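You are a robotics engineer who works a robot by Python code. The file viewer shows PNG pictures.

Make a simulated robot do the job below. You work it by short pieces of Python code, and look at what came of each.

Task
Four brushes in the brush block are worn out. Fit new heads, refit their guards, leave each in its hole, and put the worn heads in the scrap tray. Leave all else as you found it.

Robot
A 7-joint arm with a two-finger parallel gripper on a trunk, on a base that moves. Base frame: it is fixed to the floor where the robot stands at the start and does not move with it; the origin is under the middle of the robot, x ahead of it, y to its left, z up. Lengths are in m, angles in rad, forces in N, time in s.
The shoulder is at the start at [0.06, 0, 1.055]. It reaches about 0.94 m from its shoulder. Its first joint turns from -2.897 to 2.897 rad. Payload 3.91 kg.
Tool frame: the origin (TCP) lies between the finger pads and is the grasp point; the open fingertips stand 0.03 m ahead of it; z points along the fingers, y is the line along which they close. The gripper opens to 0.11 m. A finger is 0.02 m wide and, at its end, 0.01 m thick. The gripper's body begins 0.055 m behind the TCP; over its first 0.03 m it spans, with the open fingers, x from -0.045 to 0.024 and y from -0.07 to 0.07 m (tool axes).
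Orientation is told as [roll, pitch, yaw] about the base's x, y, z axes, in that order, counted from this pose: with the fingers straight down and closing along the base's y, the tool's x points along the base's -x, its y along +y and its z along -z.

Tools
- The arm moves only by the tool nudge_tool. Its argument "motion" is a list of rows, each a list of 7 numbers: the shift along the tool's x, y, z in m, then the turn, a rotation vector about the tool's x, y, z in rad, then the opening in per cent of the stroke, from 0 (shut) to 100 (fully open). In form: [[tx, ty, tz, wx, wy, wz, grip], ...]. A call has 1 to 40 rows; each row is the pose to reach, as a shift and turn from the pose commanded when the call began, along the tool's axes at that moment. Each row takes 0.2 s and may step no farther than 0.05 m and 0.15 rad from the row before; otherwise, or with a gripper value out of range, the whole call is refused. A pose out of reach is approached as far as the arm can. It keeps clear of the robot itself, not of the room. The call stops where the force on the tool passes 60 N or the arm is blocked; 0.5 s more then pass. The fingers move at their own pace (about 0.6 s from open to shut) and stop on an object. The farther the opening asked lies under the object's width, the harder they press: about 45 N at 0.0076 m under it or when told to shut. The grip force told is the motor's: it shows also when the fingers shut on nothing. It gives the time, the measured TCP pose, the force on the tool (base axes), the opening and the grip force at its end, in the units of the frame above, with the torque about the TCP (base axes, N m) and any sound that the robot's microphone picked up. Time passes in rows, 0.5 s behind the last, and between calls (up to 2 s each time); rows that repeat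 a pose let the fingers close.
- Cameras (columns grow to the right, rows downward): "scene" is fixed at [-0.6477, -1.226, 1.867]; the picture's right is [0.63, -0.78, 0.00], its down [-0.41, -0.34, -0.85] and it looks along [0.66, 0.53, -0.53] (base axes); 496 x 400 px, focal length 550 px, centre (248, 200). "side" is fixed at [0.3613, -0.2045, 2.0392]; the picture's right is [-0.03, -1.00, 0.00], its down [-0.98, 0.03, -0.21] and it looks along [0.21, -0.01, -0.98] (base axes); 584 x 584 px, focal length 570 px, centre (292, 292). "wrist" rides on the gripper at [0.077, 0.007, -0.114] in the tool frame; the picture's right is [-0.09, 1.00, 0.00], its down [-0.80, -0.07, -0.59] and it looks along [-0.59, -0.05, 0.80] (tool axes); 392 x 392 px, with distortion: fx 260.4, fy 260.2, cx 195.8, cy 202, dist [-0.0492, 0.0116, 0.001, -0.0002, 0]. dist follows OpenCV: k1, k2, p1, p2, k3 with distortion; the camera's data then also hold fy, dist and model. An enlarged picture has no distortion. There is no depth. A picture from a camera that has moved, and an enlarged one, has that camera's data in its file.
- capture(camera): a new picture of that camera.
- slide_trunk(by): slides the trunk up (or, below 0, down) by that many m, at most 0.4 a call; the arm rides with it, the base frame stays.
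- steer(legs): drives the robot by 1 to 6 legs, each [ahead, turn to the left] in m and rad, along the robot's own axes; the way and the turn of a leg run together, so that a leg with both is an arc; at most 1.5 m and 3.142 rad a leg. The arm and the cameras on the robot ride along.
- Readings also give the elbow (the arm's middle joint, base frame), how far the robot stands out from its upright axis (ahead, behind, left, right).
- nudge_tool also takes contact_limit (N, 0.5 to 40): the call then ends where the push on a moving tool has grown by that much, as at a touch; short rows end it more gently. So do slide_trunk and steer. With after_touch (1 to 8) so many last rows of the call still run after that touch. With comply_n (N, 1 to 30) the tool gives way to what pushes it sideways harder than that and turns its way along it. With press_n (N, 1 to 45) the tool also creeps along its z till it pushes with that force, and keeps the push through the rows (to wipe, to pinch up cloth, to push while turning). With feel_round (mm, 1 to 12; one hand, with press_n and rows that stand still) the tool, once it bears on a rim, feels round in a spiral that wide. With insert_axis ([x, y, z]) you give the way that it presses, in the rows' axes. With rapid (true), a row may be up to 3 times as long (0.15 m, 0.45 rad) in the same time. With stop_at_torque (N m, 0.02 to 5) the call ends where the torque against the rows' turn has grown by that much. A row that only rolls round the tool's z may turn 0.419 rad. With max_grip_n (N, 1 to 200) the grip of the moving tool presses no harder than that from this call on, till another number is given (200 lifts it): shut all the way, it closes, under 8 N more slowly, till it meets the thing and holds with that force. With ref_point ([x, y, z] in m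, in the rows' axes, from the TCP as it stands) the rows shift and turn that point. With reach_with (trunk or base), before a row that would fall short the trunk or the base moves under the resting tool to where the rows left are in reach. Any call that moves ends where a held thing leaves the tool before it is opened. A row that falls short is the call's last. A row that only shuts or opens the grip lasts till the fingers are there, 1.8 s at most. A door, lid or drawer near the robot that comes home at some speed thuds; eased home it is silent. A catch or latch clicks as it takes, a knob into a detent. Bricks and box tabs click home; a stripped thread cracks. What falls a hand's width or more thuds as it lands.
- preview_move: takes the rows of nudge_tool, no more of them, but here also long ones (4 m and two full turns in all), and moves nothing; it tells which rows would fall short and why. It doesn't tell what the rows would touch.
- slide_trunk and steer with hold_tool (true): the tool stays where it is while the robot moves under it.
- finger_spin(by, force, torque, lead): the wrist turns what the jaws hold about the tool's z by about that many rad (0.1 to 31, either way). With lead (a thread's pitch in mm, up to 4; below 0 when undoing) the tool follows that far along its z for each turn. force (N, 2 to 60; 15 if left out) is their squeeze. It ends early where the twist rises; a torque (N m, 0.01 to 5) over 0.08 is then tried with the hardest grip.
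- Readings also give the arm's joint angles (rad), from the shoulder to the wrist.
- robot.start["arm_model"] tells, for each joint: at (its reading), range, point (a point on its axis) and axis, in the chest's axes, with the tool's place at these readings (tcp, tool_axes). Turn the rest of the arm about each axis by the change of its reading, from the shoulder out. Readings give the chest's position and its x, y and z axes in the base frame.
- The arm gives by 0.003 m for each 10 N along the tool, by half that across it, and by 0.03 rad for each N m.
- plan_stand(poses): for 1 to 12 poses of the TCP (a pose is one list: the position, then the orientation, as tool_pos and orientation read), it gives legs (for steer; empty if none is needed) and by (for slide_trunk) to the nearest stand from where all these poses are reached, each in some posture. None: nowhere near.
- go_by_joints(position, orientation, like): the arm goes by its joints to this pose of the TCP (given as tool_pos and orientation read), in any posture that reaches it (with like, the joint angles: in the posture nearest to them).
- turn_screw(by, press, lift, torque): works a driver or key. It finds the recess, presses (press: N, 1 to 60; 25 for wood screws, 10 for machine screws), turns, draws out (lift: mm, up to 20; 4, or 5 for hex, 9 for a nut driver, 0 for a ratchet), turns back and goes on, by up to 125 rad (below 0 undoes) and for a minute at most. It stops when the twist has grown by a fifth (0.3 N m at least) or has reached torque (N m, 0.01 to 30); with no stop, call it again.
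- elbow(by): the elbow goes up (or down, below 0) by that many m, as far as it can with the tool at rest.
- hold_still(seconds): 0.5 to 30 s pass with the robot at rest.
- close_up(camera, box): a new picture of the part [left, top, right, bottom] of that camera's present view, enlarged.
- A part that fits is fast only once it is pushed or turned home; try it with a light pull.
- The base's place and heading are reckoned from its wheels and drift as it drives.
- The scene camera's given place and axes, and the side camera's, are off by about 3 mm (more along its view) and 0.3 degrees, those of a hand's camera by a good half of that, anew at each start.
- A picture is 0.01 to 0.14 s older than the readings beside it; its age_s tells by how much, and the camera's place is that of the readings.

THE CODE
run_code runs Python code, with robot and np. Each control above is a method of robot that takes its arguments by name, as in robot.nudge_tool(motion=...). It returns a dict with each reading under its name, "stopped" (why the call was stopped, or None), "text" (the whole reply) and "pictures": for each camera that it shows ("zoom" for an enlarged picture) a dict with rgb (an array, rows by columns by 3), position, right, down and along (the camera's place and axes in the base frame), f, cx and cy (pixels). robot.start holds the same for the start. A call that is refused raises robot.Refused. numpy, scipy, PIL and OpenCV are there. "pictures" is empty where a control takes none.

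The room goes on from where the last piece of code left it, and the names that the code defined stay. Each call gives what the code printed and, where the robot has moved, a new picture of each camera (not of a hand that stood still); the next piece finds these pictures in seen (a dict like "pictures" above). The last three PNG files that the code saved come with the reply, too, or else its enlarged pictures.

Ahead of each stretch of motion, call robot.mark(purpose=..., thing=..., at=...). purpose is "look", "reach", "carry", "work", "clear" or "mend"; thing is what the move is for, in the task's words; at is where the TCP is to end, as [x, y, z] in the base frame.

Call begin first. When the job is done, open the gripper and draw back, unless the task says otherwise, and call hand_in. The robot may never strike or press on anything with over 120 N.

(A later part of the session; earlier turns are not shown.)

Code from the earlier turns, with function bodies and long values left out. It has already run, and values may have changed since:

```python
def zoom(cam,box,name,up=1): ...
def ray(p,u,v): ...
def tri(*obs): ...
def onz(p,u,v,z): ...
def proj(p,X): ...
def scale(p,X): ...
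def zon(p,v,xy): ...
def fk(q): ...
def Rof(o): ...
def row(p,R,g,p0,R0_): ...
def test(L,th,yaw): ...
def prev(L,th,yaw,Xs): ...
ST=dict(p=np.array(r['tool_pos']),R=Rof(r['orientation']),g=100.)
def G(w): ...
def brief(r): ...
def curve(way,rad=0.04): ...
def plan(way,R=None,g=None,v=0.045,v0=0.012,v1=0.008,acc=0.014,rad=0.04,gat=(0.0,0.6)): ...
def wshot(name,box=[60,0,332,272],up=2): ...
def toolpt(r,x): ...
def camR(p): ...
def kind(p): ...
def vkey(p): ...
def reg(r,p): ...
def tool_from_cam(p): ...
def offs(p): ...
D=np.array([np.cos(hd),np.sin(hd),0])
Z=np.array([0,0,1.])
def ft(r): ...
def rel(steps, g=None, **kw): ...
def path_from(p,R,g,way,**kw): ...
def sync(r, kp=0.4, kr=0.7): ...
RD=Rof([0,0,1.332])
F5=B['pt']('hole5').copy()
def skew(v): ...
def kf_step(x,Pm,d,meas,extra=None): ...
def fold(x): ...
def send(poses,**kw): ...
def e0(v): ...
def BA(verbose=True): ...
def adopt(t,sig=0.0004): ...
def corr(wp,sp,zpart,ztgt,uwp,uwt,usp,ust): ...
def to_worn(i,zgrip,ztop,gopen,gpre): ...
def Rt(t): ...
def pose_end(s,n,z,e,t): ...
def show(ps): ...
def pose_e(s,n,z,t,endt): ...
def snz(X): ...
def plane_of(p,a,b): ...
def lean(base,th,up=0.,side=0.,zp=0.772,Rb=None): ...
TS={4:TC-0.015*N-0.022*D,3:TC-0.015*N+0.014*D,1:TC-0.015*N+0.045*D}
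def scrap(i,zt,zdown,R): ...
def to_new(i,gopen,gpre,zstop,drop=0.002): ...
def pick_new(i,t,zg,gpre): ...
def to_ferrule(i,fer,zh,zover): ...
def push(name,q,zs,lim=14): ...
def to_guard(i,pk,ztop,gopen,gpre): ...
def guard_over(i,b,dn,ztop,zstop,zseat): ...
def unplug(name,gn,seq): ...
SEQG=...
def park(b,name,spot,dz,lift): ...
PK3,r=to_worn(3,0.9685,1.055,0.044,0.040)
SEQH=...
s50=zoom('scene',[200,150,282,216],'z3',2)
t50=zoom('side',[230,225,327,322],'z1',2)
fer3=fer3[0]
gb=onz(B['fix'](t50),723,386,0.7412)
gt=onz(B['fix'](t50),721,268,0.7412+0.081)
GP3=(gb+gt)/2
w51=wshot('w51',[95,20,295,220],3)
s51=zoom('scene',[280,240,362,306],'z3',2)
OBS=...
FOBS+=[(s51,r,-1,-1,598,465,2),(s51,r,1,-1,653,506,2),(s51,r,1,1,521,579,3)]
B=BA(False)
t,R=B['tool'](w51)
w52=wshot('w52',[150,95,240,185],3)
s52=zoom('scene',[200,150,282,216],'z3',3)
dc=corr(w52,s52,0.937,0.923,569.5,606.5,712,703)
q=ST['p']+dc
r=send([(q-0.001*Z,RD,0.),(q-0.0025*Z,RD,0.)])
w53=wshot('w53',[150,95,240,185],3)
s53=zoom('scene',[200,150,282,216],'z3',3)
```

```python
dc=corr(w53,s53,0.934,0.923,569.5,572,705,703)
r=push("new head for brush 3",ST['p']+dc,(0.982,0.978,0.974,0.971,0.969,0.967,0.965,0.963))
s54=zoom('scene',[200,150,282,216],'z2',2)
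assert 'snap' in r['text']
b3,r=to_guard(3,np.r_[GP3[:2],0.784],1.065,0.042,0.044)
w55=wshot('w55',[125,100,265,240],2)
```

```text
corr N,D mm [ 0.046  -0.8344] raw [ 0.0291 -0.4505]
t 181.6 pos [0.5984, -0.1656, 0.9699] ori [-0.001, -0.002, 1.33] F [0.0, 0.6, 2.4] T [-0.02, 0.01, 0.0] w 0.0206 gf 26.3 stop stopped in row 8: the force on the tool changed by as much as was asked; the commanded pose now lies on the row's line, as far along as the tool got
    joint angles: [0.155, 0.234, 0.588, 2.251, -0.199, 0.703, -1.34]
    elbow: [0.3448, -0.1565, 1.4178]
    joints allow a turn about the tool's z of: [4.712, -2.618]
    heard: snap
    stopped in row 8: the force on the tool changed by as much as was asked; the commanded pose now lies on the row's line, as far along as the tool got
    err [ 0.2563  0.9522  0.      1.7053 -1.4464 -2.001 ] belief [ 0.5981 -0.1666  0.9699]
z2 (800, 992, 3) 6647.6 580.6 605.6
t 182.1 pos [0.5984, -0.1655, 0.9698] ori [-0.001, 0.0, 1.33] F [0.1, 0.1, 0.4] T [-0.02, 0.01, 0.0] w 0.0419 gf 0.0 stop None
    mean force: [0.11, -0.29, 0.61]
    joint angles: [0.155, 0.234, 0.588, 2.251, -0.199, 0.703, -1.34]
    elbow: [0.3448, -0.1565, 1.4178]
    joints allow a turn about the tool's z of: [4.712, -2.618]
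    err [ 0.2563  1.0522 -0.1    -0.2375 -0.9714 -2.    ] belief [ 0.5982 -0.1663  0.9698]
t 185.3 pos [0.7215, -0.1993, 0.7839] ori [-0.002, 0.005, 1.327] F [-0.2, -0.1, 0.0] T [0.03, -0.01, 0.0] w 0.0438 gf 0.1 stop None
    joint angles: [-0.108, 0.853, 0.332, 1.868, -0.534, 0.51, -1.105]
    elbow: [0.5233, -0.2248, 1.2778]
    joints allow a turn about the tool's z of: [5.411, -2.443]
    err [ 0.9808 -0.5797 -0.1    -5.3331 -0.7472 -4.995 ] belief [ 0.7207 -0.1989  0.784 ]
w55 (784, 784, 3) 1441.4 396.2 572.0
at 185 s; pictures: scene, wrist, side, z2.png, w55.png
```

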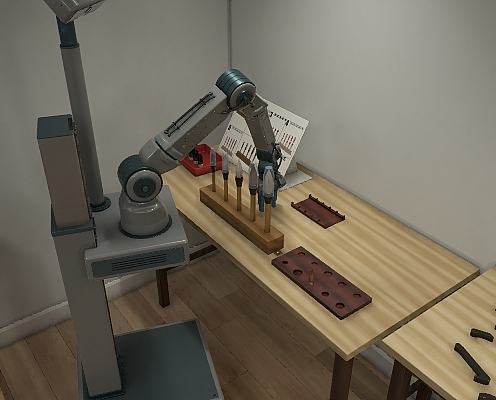

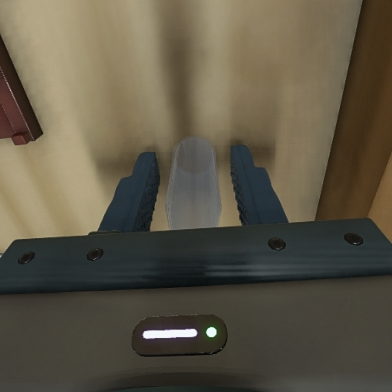

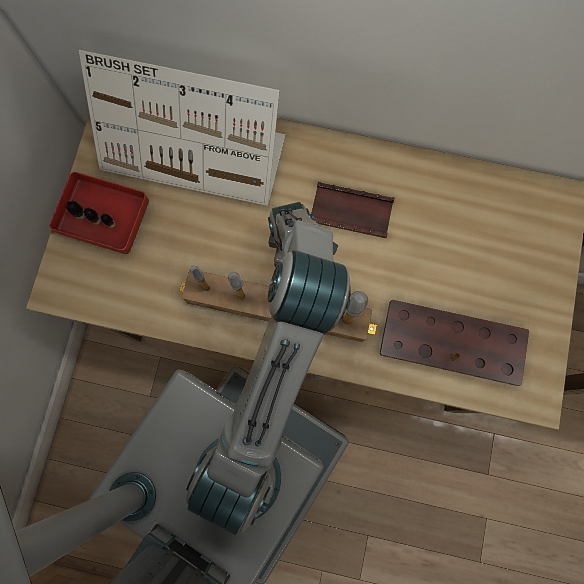

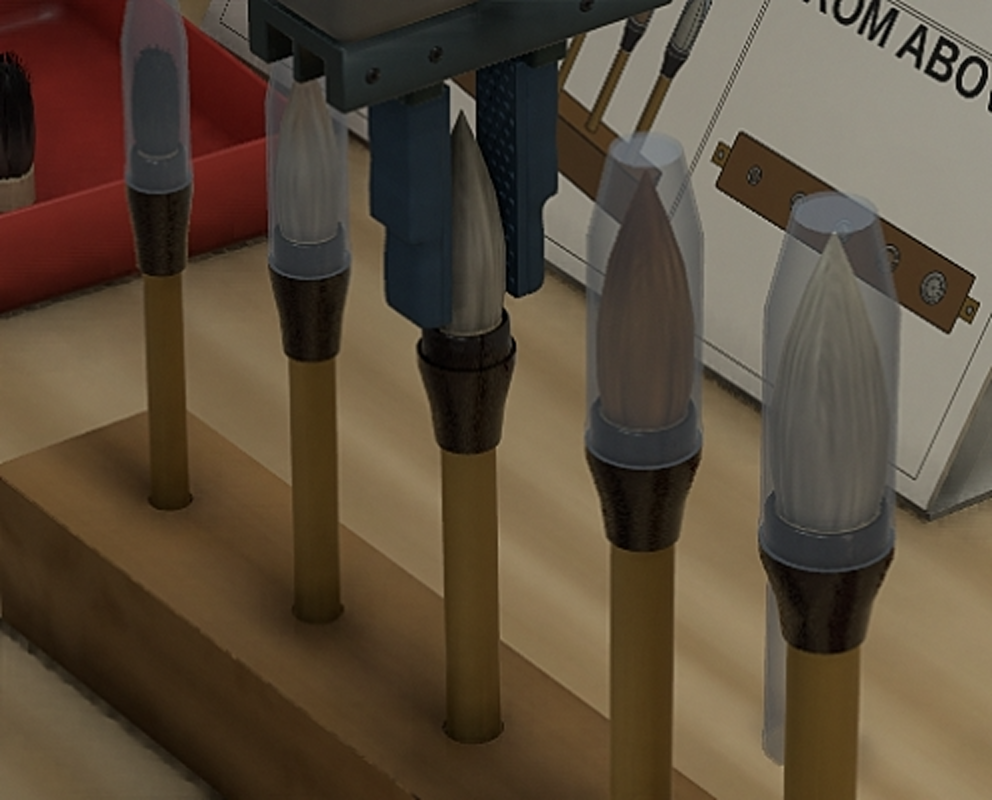

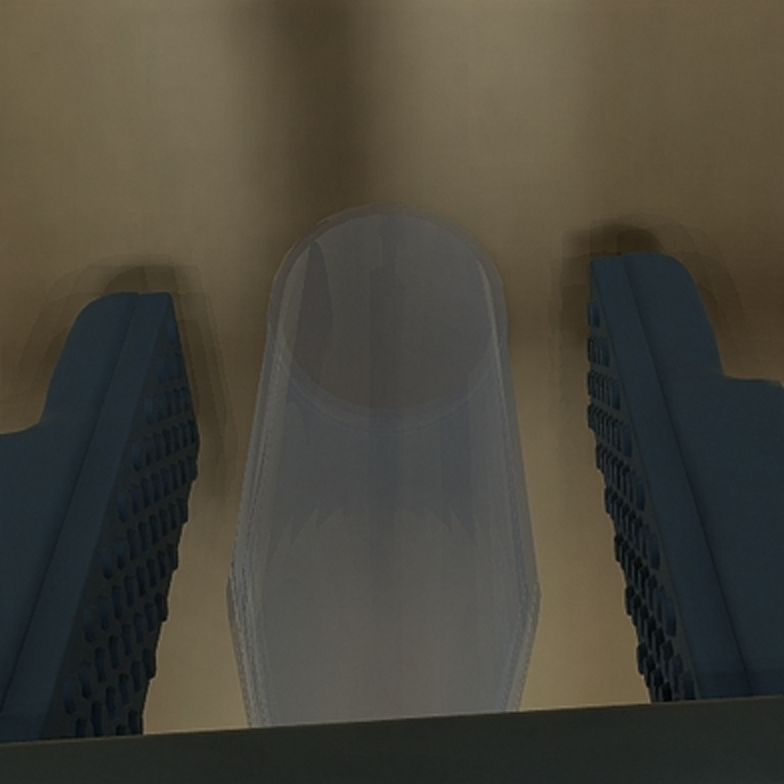

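```python
def guard_over(i,b,shift,ztop,zstop,zseat):
    q=ST['p']+shift
    r=send([(q,RD,ST['g']*0.85),(q,RD,0.)],max_grip_n=25)
    robot.mark(purpose="carry",thing="guard of brush %d"%i,at=[b[0],b[1],zseat])
    return send(plan([[q[0],q[1],ztop],[b[0],b[1],ztop],[b[0],b[1],zstop]],R=RD,rad=[0.06,0.025],v0=0.012,v1=0.006))
r=guard_over(3,fer3,-0.0023*D,1.085,1.022,0.968)
w56=wshot('w56',[140,70,250,180],3);reg(r,w56)
s56=zoom('scene',[200,145,282,211],'z3',3)
```

```text
t 186.5 pos [0.7206, -0.197, 0.7846] ori [-0.001, 0.005, 1.332] F [0.4, -1.0, 0.2] T [0.03, 0.0, -0.04] w 0.028 gf 22.0 stop None
    joint angles: [-0.113, 0.852, 0.332, 1.868, -0.536, 0.511, -1.101]
    elbow: [0.5228, -0.2234, 1.2784]
    joints allow a turn about the tool's z of: [5.411, -2.443]
    err [-0.6908 -0.3625  0.6388 -5.0946  0.211   0.0025] belief [ 0.7212 -0.1967  0.7842]
t 189.7 pos [0.5993, -0.1689, 1.0224] ori [0.004, 0.0, 1.332] F [0.0, 0.0, 1.0] T [-0.02, -0.01, -0.02] w 0.028 gf 21.9 stop None
    joint angles: [0.201, 0.127, 0.609, 2.185, -0.096, 0.857, -1.445]
    elbow: [0.3128, -0.1347, 1.4279]
    joints allow a turn about the tool's z of: [4.538, -1.571]
    err [ 0.3362 -0.9339  0.4     0.9461  3.8865  0.    ] belief [ 0.599  -0.1681  1.0221]
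w56 (1176, 1176, 3) 2729.3999999999996 595.8 1406.6999999999998
z3 (1200, 1488, 3) 9971.400000000001 870.9000000000001 999.3000000000001
at 190 s; pictures: scene, wrist, side, w56.png, z3.png
```

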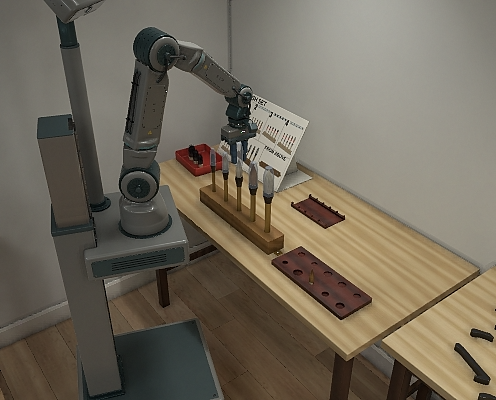

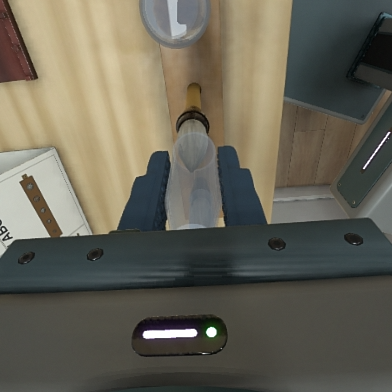

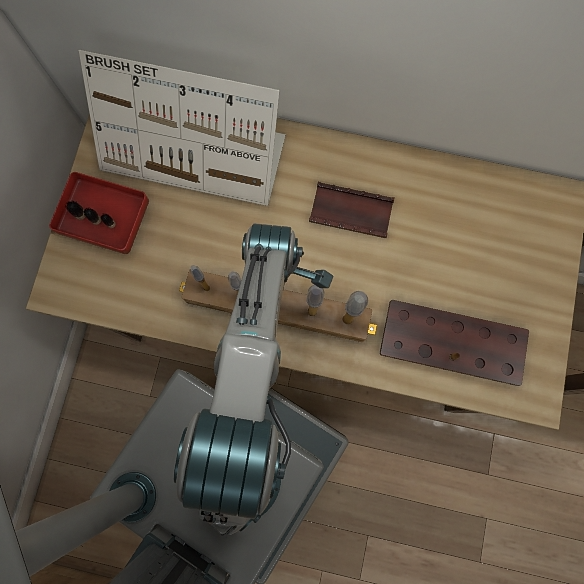

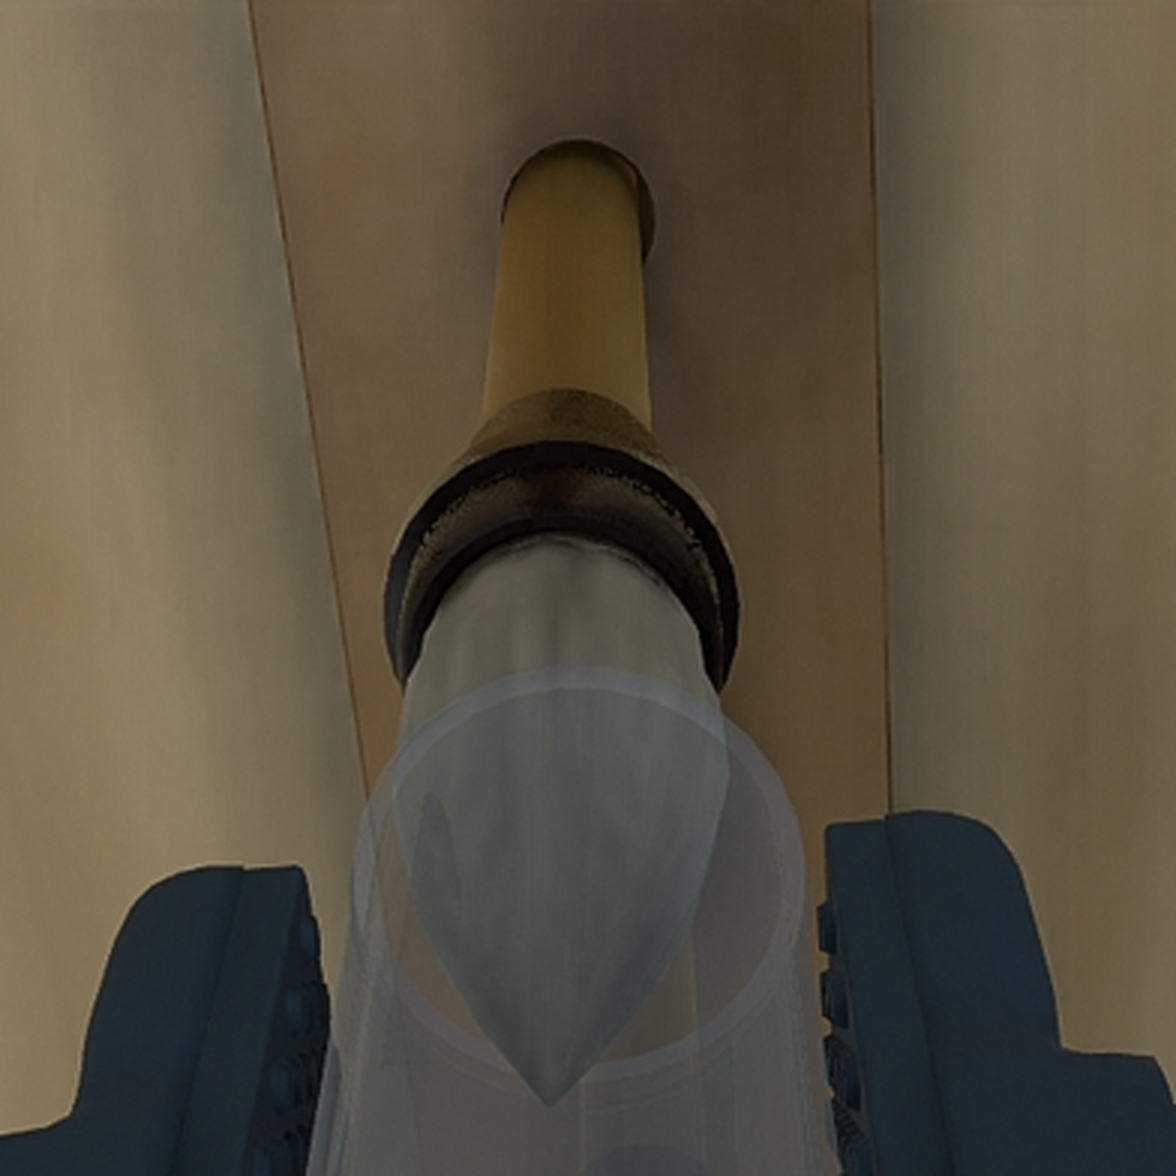

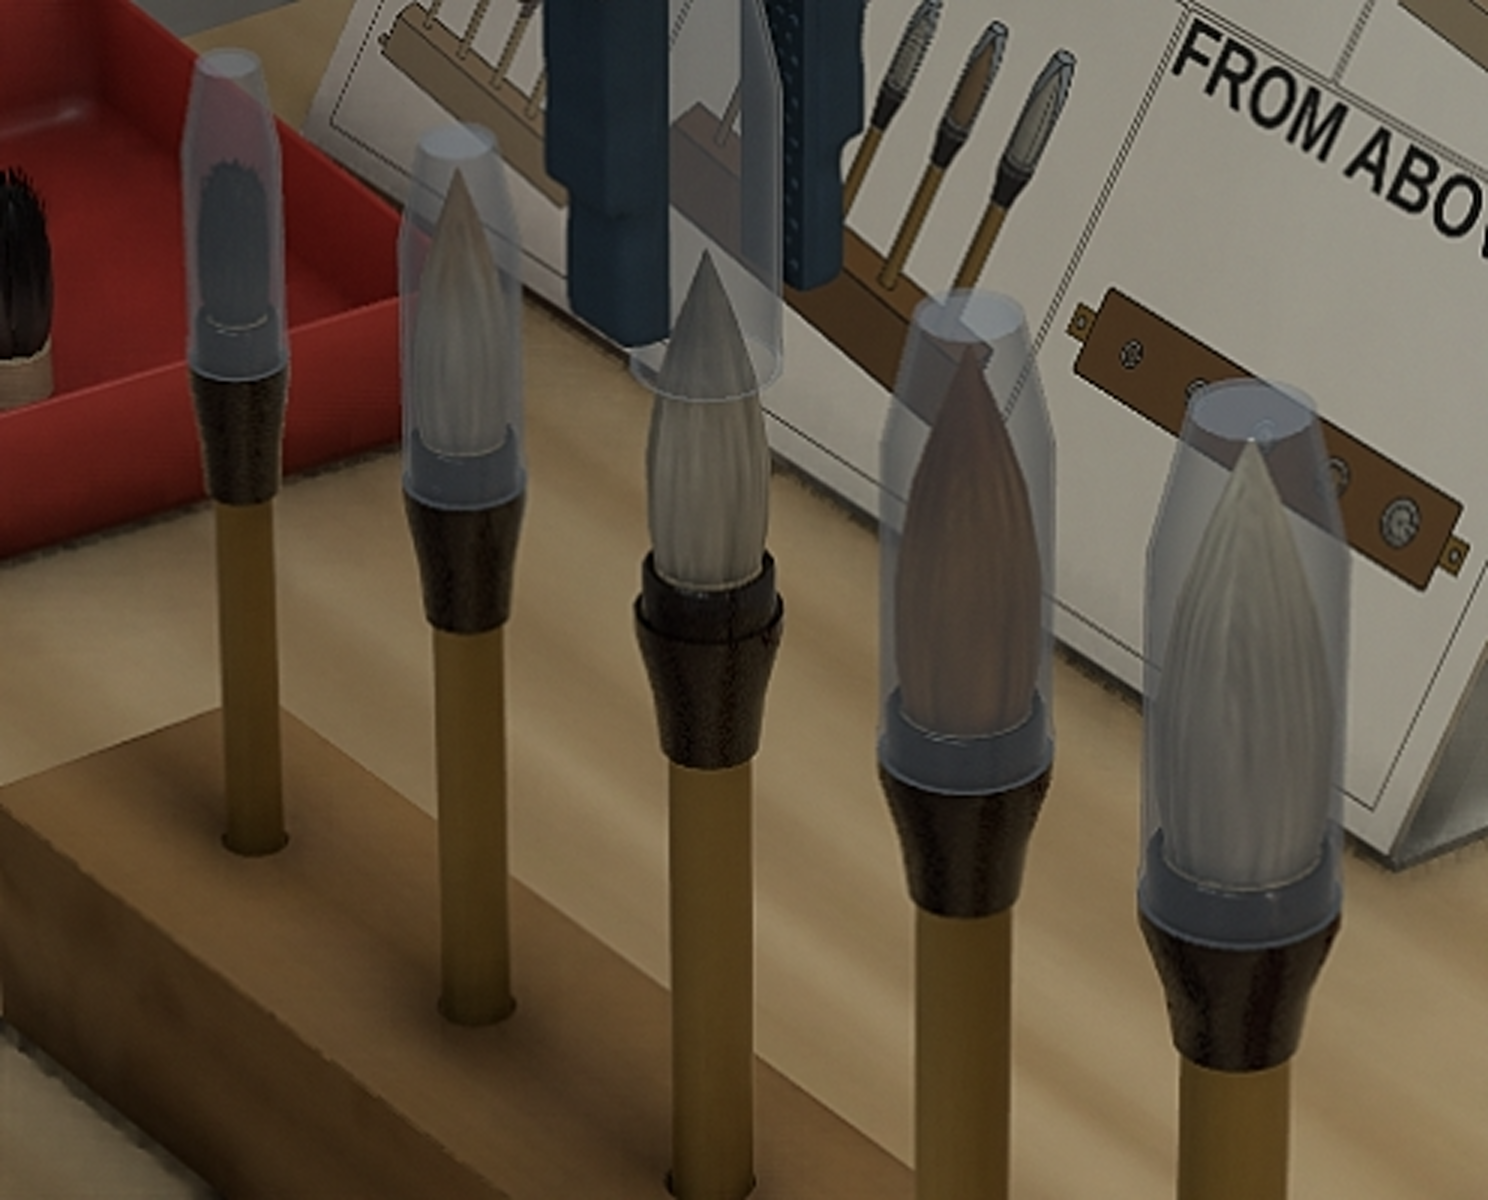

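```python
dc=corr(w56,s56,0.979,0.923,578.5,562,706.5,709.5)
q=ST['p']+dc
robot.mark(purpose="work",thing="guard of brush 3",at=[q[0],q[1],0.967])
r=send(plan([[q[0],q[1],1.015],[q[0],q[1],0.980]],v=0.016,v0=0.008,v1=0.006,rad=0.003))
w57=wshot('w57',[150,95,240,185],3);reg(r,w57)
s57=zoom('scene',[200,150,282,216],'z3',3)
```

```text
corr N,D mm [ 1.6362 -1.9356] raw [-1.4501  0.1945]
t 190.9 pos [0.6012, -0.1663, 0.9813] ori [0.002, 0.0, 1.332] F [0.0, -0.1, 0.5] T [0.02, 0.0, 0.03] w 0.028 gf 21.7 stop None
    joint angles: [0.159, 0.22, 0.59, 2.231, -0.182, 0.737, -1.358]
    elbow: [0.34, -0.1522, 1.4213]
    joints allow a turn about the tool's z of: [4.538, -2.618]
    err [0.1082 0.3503 1.3    0.3566 1.7829 0.008 ] belief [ 0.6011 -0.1666  0.9803]
w57 (1176, 1176, 3) 3354.6000000000004 597.9000000000001 1394.4
z3 (1200, 1488, 3) 9971.400000000001 870.9000000000001 908.4000000000001
at 191 s; pictures: scene, wrist, side, w57.png, z3.png
```

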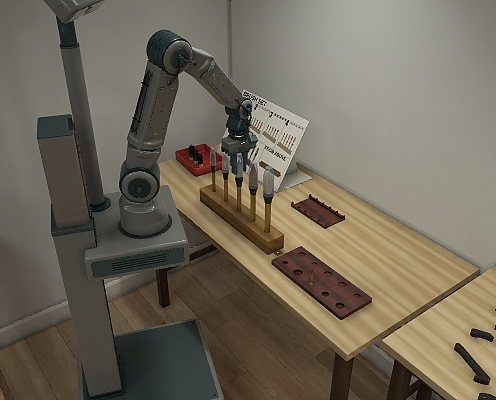

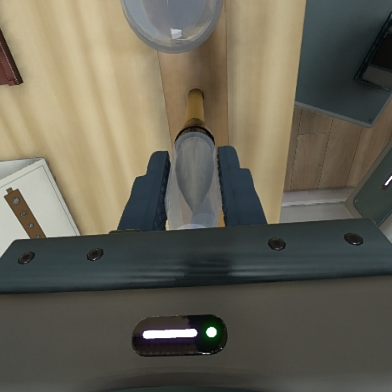

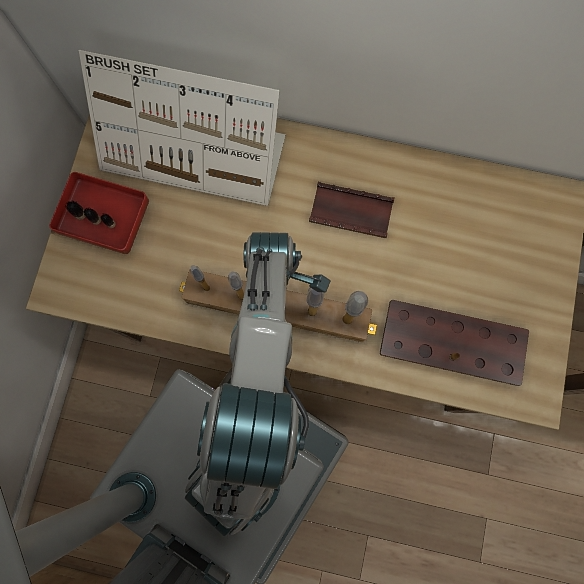

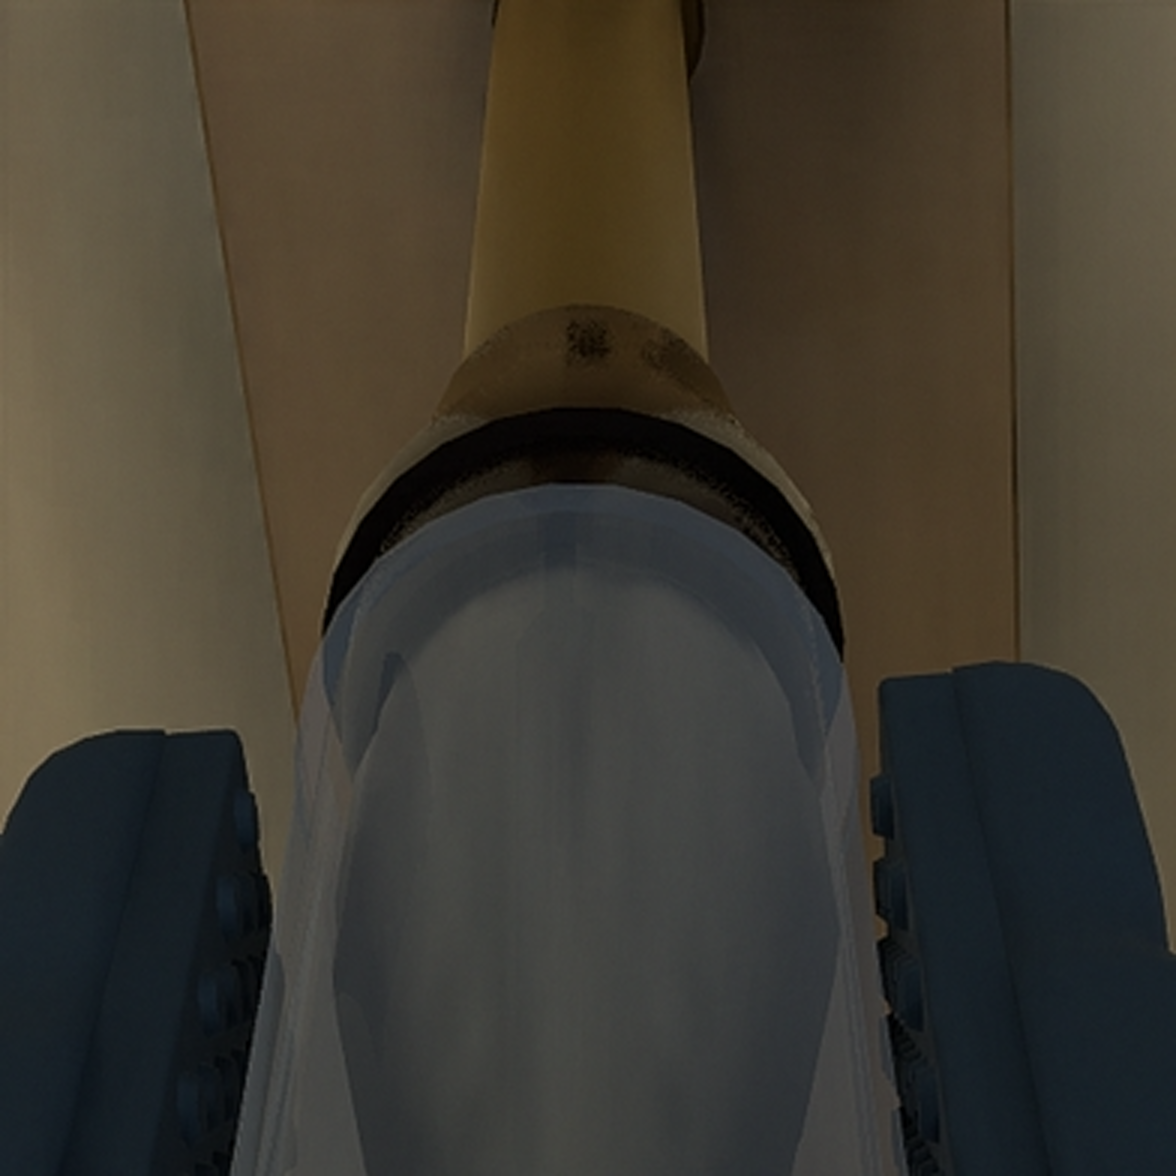

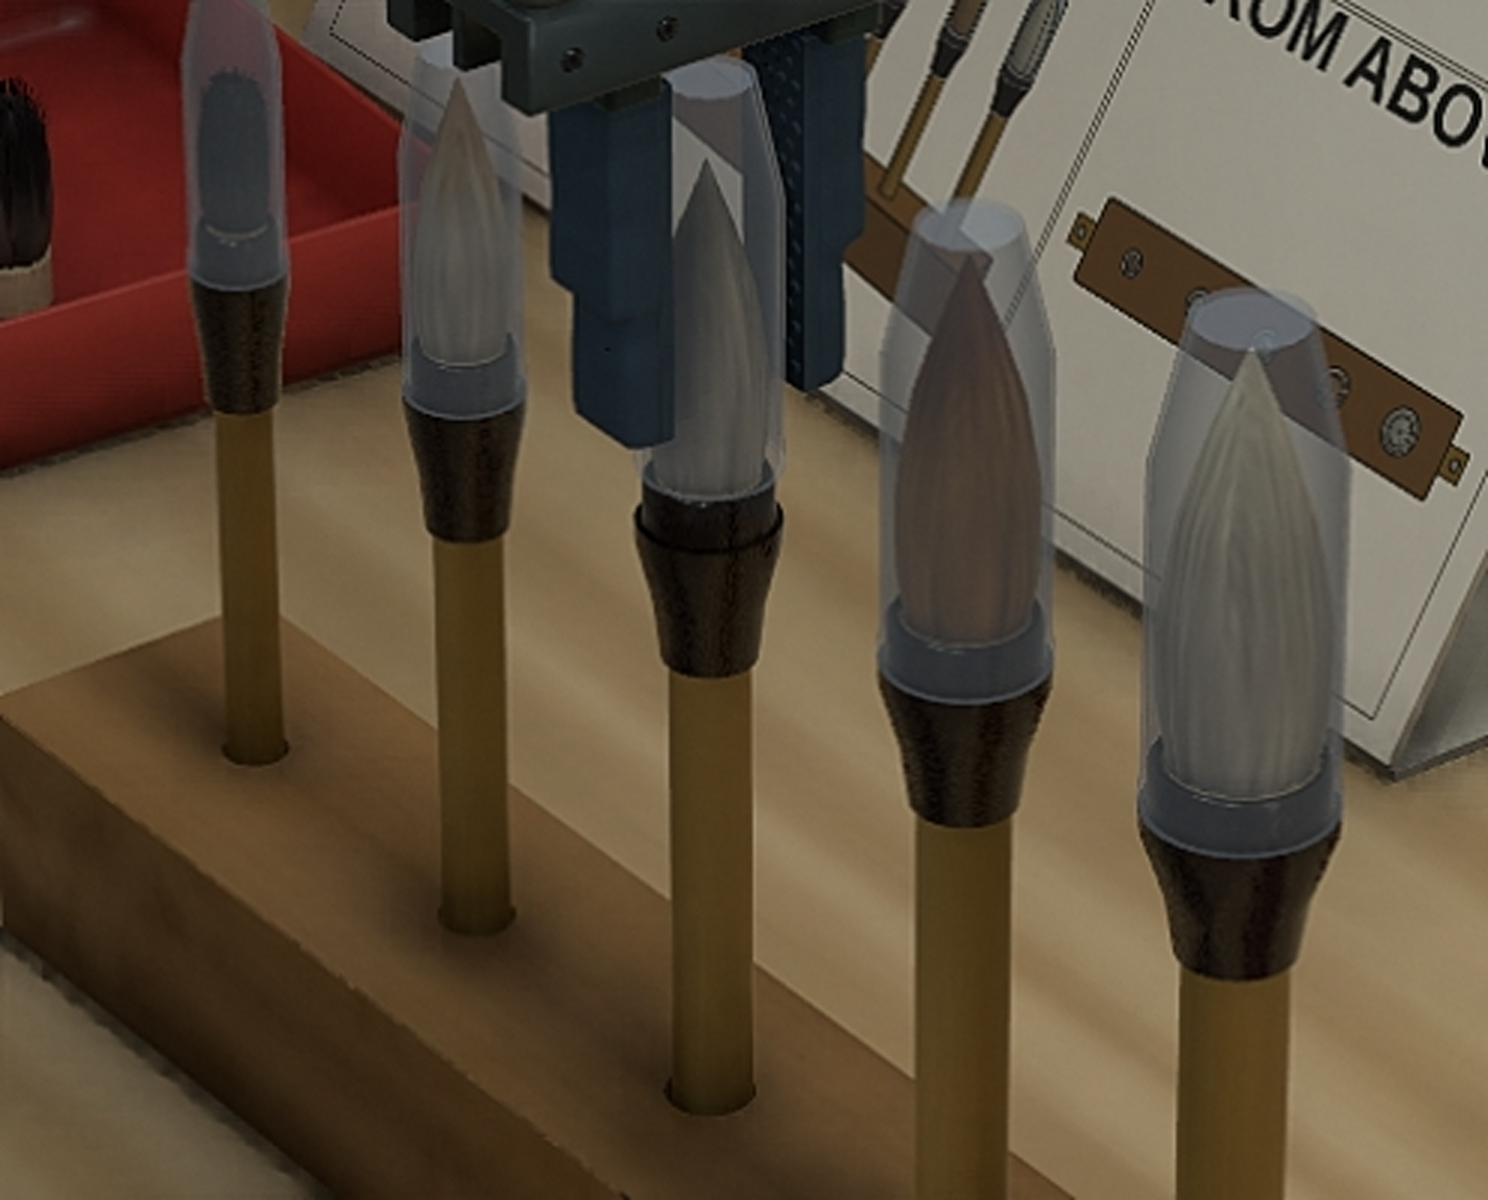

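```python
import inspect
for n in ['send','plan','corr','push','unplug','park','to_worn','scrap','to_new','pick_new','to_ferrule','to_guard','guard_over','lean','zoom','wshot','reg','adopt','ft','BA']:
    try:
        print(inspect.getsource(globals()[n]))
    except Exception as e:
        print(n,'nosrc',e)
dc=corr(w57,s57,0.936,0.923,577,584,710.5,709.5); print(dc, ST)
```

```text
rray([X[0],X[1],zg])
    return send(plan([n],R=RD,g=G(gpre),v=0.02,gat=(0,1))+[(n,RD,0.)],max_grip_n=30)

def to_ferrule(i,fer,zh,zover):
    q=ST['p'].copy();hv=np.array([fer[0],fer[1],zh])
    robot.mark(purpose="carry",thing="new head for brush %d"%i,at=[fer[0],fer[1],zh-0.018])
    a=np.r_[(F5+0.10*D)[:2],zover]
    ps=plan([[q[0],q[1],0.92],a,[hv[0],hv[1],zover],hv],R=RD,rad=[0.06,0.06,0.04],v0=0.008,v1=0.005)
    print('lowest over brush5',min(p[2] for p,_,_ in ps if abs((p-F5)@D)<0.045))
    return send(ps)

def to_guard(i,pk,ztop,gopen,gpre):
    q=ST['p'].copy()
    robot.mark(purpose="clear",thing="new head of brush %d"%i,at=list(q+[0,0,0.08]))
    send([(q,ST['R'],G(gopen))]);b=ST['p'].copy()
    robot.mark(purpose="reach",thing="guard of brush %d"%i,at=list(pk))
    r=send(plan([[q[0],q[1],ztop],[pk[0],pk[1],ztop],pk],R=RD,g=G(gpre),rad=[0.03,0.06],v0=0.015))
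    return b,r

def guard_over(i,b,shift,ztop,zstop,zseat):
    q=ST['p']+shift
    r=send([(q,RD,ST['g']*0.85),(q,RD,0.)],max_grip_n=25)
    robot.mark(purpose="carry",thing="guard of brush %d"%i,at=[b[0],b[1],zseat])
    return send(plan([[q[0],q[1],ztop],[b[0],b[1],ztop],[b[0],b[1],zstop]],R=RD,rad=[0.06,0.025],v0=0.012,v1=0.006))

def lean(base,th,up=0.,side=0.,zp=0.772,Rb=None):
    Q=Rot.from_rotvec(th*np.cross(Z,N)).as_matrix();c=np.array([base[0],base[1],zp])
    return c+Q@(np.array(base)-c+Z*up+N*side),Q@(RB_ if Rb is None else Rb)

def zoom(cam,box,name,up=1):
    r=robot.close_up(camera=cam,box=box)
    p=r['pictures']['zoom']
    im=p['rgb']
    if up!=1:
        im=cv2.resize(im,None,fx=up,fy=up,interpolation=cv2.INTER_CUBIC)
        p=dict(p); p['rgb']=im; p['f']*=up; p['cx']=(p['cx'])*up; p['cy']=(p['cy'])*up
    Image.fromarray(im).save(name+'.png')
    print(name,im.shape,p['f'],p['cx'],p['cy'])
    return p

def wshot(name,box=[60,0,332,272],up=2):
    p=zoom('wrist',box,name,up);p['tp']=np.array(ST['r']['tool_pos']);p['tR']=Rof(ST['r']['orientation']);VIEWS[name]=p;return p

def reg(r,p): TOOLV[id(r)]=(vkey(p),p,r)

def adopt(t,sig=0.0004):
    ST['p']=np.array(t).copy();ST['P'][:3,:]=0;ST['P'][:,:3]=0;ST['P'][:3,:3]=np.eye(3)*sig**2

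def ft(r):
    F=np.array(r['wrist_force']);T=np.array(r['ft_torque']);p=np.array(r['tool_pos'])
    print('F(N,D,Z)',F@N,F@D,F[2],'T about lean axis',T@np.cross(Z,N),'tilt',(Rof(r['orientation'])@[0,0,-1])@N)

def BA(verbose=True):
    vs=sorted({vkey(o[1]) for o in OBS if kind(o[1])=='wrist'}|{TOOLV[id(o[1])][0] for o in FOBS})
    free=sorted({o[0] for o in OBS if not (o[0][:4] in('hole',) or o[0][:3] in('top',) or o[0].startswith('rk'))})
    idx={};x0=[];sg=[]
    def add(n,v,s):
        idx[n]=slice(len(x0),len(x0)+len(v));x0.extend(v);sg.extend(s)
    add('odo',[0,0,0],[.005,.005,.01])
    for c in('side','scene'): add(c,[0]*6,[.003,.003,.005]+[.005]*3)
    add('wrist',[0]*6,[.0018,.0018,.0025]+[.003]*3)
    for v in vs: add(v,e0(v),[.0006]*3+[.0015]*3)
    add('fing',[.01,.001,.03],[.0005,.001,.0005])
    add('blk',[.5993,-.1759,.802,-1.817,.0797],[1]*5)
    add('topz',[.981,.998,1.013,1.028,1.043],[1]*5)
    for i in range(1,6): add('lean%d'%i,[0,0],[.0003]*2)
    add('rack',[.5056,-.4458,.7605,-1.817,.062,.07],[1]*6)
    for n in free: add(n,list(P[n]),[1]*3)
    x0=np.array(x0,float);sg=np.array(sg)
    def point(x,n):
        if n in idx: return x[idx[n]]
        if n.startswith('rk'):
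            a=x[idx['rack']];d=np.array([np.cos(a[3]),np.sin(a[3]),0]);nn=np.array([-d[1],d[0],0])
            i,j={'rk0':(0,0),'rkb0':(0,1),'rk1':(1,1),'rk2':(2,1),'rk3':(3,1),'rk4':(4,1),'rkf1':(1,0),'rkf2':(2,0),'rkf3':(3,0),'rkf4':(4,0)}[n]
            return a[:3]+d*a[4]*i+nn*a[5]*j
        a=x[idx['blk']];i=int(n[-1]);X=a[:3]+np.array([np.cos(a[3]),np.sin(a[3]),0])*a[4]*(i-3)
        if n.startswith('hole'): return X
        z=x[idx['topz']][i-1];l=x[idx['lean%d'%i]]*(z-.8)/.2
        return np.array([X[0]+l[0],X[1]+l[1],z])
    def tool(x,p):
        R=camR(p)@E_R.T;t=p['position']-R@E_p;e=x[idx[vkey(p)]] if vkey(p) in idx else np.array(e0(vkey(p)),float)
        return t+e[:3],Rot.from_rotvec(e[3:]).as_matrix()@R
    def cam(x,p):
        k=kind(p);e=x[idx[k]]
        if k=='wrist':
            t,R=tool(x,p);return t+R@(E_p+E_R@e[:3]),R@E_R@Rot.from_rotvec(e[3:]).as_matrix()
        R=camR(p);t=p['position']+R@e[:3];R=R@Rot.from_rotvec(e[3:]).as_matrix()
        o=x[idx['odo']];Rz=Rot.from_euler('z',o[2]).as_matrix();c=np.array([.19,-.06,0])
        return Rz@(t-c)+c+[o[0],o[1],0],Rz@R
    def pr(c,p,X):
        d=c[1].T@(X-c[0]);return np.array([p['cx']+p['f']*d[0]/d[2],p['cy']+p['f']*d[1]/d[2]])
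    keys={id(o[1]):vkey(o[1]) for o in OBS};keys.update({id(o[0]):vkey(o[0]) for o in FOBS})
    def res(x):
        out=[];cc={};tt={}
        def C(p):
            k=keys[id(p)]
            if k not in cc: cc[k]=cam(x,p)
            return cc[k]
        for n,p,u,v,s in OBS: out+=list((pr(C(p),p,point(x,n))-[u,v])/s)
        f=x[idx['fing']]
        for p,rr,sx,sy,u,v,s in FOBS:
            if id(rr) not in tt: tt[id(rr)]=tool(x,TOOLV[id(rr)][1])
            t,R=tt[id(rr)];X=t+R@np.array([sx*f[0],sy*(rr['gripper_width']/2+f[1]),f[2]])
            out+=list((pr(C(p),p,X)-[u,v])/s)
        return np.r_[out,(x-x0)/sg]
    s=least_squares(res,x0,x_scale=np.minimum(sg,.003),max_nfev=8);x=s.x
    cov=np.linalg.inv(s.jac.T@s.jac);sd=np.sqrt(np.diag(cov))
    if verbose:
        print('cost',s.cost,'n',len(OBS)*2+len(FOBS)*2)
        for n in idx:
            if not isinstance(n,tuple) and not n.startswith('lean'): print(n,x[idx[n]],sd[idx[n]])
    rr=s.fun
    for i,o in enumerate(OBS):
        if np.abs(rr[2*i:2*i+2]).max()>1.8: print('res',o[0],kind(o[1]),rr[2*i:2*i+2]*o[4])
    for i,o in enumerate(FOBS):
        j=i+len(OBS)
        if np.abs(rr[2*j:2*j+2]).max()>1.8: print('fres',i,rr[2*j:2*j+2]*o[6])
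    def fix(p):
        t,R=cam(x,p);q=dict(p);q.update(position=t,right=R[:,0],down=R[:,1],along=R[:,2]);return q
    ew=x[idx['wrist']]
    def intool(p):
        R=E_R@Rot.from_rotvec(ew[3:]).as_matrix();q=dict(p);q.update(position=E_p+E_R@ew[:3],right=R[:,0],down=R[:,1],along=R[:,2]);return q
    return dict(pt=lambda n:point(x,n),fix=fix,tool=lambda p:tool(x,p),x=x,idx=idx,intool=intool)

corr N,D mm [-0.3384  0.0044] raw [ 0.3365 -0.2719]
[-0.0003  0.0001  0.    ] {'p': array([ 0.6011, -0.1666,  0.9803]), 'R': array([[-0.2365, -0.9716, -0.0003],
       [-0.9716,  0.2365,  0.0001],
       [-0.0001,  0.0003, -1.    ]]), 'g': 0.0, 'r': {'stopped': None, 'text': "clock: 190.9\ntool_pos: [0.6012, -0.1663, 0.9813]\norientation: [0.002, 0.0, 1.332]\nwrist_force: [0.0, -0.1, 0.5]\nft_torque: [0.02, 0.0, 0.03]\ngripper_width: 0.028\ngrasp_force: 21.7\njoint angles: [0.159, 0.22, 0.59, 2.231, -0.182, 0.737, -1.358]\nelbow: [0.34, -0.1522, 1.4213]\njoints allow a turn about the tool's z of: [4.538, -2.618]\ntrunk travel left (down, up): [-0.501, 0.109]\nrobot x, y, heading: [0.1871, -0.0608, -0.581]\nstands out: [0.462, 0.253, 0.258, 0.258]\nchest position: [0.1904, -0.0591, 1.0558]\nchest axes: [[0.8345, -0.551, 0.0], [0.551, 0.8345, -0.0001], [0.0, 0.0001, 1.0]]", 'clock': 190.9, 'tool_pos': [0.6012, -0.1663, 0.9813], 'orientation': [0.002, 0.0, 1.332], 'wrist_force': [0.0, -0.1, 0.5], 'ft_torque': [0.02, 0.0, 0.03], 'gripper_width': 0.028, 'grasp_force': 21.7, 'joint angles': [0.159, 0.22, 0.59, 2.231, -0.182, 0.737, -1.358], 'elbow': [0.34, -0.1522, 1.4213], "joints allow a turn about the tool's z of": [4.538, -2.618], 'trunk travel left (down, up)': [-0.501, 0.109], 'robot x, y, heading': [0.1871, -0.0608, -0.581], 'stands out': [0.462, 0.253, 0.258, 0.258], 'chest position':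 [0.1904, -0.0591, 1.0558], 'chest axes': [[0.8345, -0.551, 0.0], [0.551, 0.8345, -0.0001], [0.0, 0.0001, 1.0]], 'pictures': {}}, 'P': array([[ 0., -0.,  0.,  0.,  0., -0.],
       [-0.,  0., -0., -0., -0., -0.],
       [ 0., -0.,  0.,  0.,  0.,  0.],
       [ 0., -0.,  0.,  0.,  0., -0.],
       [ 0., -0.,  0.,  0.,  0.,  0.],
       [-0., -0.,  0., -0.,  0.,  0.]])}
at 191 s; pictures: none, as the robot has not moved
```

```python
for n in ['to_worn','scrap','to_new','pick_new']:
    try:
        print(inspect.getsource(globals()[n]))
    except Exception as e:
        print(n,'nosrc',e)
print(SEQG,SEQH,TS,F5)
for n in ['hole1','hole2','hole3','top1','top2','top3','tip1','rkf2','rkf1']:
    print(n,B['pt'](n))
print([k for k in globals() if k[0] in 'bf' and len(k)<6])
```

```text
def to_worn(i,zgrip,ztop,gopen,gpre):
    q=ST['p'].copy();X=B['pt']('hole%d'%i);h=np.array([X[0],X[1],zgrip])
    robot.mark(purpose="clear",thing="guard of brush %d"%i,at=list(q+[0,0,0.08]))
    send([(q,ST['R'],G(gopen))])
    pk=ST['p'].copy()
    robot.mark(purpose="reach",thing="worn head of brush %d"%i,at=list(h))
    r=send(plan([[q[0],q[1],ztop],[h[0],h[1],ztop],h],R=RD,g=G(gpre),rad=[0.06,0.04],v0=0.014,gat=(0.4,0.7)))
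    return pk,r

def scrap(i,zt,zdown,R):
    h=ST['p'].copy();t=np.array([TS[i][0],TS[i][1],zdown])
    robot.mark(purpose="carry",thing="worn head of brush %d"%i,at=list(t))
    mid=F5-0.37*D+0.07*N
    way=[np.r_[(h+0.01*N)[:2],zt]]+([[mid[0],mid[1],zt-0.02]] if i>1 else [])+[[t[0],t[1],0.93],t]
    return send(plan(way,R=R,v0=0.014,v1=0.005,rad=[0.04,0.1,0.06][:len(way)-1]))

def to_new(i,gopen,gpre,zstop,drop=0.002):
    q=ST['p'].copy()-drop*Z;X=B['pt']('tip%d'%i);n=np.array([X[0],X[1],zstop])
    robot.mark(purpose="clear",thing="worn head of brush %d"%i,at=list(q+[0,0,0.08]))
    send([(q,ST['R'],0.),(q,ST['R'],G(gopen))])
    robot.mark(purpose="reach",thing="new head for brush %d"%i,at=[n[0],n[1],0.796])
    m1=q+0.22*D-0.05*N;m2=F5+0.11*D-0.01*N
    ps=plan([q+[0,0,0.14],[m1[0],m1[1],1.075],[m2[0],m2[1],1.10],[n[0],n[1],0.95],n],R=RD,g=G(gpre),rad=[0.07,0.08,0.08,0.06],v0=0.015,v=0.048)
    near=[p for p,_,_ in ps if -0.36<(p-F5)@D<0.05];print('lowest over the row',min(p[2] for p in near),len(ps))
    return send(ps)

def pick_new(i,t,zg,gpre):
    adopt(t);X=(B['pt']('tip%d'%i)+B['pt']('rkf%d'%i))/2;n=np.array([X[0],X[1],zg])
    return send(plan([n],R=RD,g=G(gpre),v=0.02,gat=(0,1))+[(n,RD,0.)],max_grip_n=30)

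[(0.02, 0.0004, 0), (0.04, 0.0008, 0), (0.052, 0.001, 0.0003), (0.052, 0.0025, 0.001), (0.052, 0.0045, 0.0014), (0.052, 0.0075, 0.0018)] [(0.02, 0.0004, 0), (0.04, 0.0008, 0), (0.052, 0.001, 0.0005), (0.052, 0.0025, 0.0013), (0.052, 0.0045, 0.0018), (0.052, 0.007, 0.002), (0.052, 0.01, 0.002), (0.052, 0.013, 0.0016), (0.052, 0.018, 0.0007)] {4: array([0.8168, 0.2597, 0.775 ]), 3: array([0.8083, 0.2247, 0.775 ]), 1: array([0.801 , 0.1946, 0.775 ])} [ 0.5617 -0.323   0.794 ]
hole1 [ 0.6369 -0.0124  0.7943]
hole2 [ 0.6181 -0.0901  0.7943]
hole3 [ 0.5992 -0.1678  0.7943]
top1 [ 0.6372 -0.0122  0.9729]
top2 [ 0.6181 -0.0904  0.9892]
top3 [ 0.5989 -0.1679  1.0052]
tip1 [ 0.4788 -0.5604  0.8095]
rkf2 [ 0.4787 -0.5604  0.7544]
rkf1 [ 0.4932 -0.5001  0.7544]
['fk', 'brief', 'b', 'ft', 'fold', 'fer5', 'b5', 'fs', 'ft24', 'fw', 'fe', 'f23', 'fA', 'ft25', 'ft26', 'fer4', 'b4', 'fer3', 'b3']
at 191 s; pictures: none, as the robot has not moved
```

```python
r=push("guard of brush 3",ST['p']+dc,(0.978,0.974,0.970,0.967,0.965,0.963,0.961,0.959))
print(r['text']); print(b3)
s58=zoom('scene',[180,130,282,216],'s58')
```

```text
t 192.9 pos [0.601, -0.1655, 0.9676] ori [0.002, 0.002, 1.332] F [0.0, -0.5, 1.5] T [-0.11, 0.06, 0.01] w 0.028 gf 22.3 stop stopped in row 7: the force on the tool changed by as much as was asked; the commanded pose now lies on the row's line, as far along as the tool got
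    joint angles: [0.141, 0.244, 0.579, 2.244, -0.209, 0.705, -1.33]
    elbow: [0.3461, -0.1575, 1.4179]
    joints allow a turn about the tool's z of: [4.712, -2.618]
    heard: snap
    stopped in row 7: the force on the tool changed by as much as was asked; the commanded pose now lies on the row's line, as far along as the tool got
    err [ 0.2127  1.0164  0.     -1.4702  2.4163 -0.002 ] belief [ 0.6008 -0.1663  0.9676]
clock: 192.9
tool_pos: [0.601, -0.1655, 0.9676]
orientation: [0.002, 0.002, 1.332]
wrist_force: [0.0, -0.5, 1.5]
ft_torque: [-0.11, 0.06, 0.01]
gripper_width: 0.028
grasp_force: 22.3
joint angles: [0.141, 0.244, 0.579, 2.244, -0.209, 0.705, -1.33]
elbow: [0.3461, -0.1575, 1.4179]
joints allow a turn about the tool's z of: [4.712, -2.618]
trunk travel left (down, up): [-0.501, 0.109]
robot x, y, heading: [0.1871, -0.0608, -0.581]
stands out: [0.462, 0.253, 0.258, 0.258]
chest position: [0.1904, -0.0592, 1.0557]
chest axes: [[0.8345, -0.551, 0.0], [0.551, 0.8345, -0.0001], [0.0, 0.0001, 1.0]]
heard: snap
stopped in row 7: the force on the tool changed by as much as was asked; the commanded pose now lies on the row's line, as far along as the tool got
[ 0.5982 -0.1663  0.9698]
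s58 (400, 496, 3) 2555.8 327.1 325.6
at 193 s; pictures: scene, wrist, side, s58.png
```

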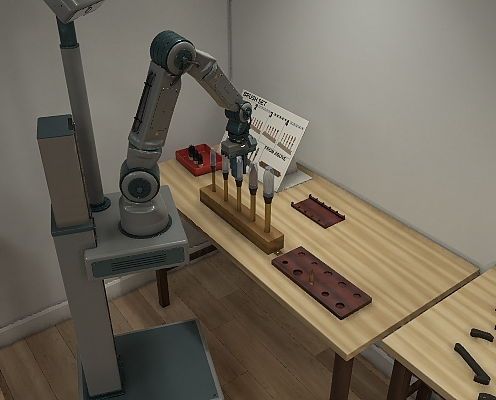

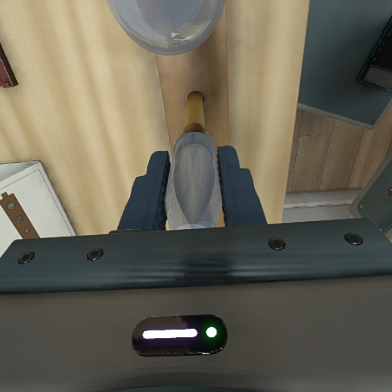

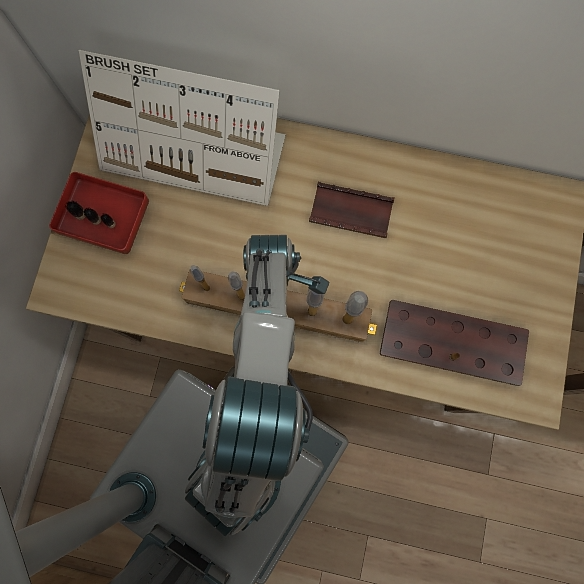

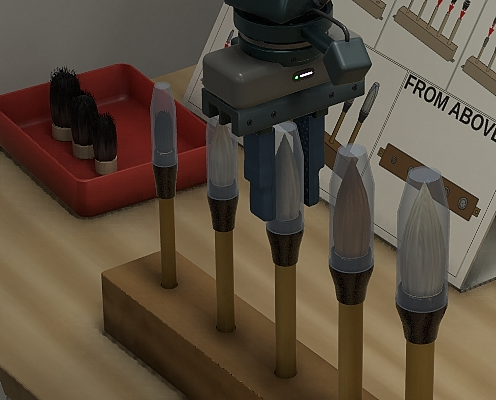

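```python
q=ST['p'].copy();X=B['pt']('hole1');h=np.array([X[0],X[1],0.948])
robot.mark(purpose="clear",thing="guard of brush 3",at=list(q-0.04*D))
send([(q,ST['R'],G(0.062))])
robot.mark(purpose="reach",thing="guard of brush 1",at=list(h))
m=B['pt']('hole2');m=np.array([m[0],m[1],0.968])
r=send(plan([m,h],R=RD,g=G(0.044),rad=[0.04],v0=0.014,gat=(0.75,1.0)))
w59=wshot('w59',[125,100,265,240],2);reg(r,w59)
s59=zoom('scene',[180,140,262,206],'s59',2)
```

```text
t 193.4 pos [0.6012, -0.167, 0.967] ori [0.002, 0.002, 1.332] F [0.2, 1.1, 0.3] T [0.06, -0.01, -0.02] w 0.0622 gf 0.0 stop None
    mean force: [0.02, -0.3, 0.7]
    joint angles: [0.14, 0.248, 0.578, 2.244, -0.211, 0.702, -1.326]
    elbow: [0.3472, -0.1611, 1.4165]
    joints allow a turn about the tool's z of: [4.712, -2.618]
    err [ 0.375  -0.653  -0.6001 -1.423   2.3651  0.0095] belief [ 0.6009 -0.1665  0.9673]
t 195.5 pos [0.6363, -0.0131, 0.949] ori [-0.002, 0.004, 1.329] F [-0.8, 0.4, -0.2] T [-0.01, -0.01, -0.02] w 0.0439 gf 0.1 stop None
    joint angles: [-0.272, 0.377, 0.599, 2.149, -0.333, 0.707, -0.817]
    elbow: [0.4072, -0.1265, 1.3986]
    joints allow a turn about the tool's z of: [5.236, -2.967]
    err [-0.6304 -0.7257  1.     -4.3611 -0.9906 -2.996 ] belief [ 0.6368 -0.0125  0.9483]
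w59 (784, 784, 3) 1441.4 396.2 572.0
s59 (800, 992, 3) 6647.6 822.6 726.6
at 195 s; pictures: scene, wrist, side, w59.png, s59.png
```

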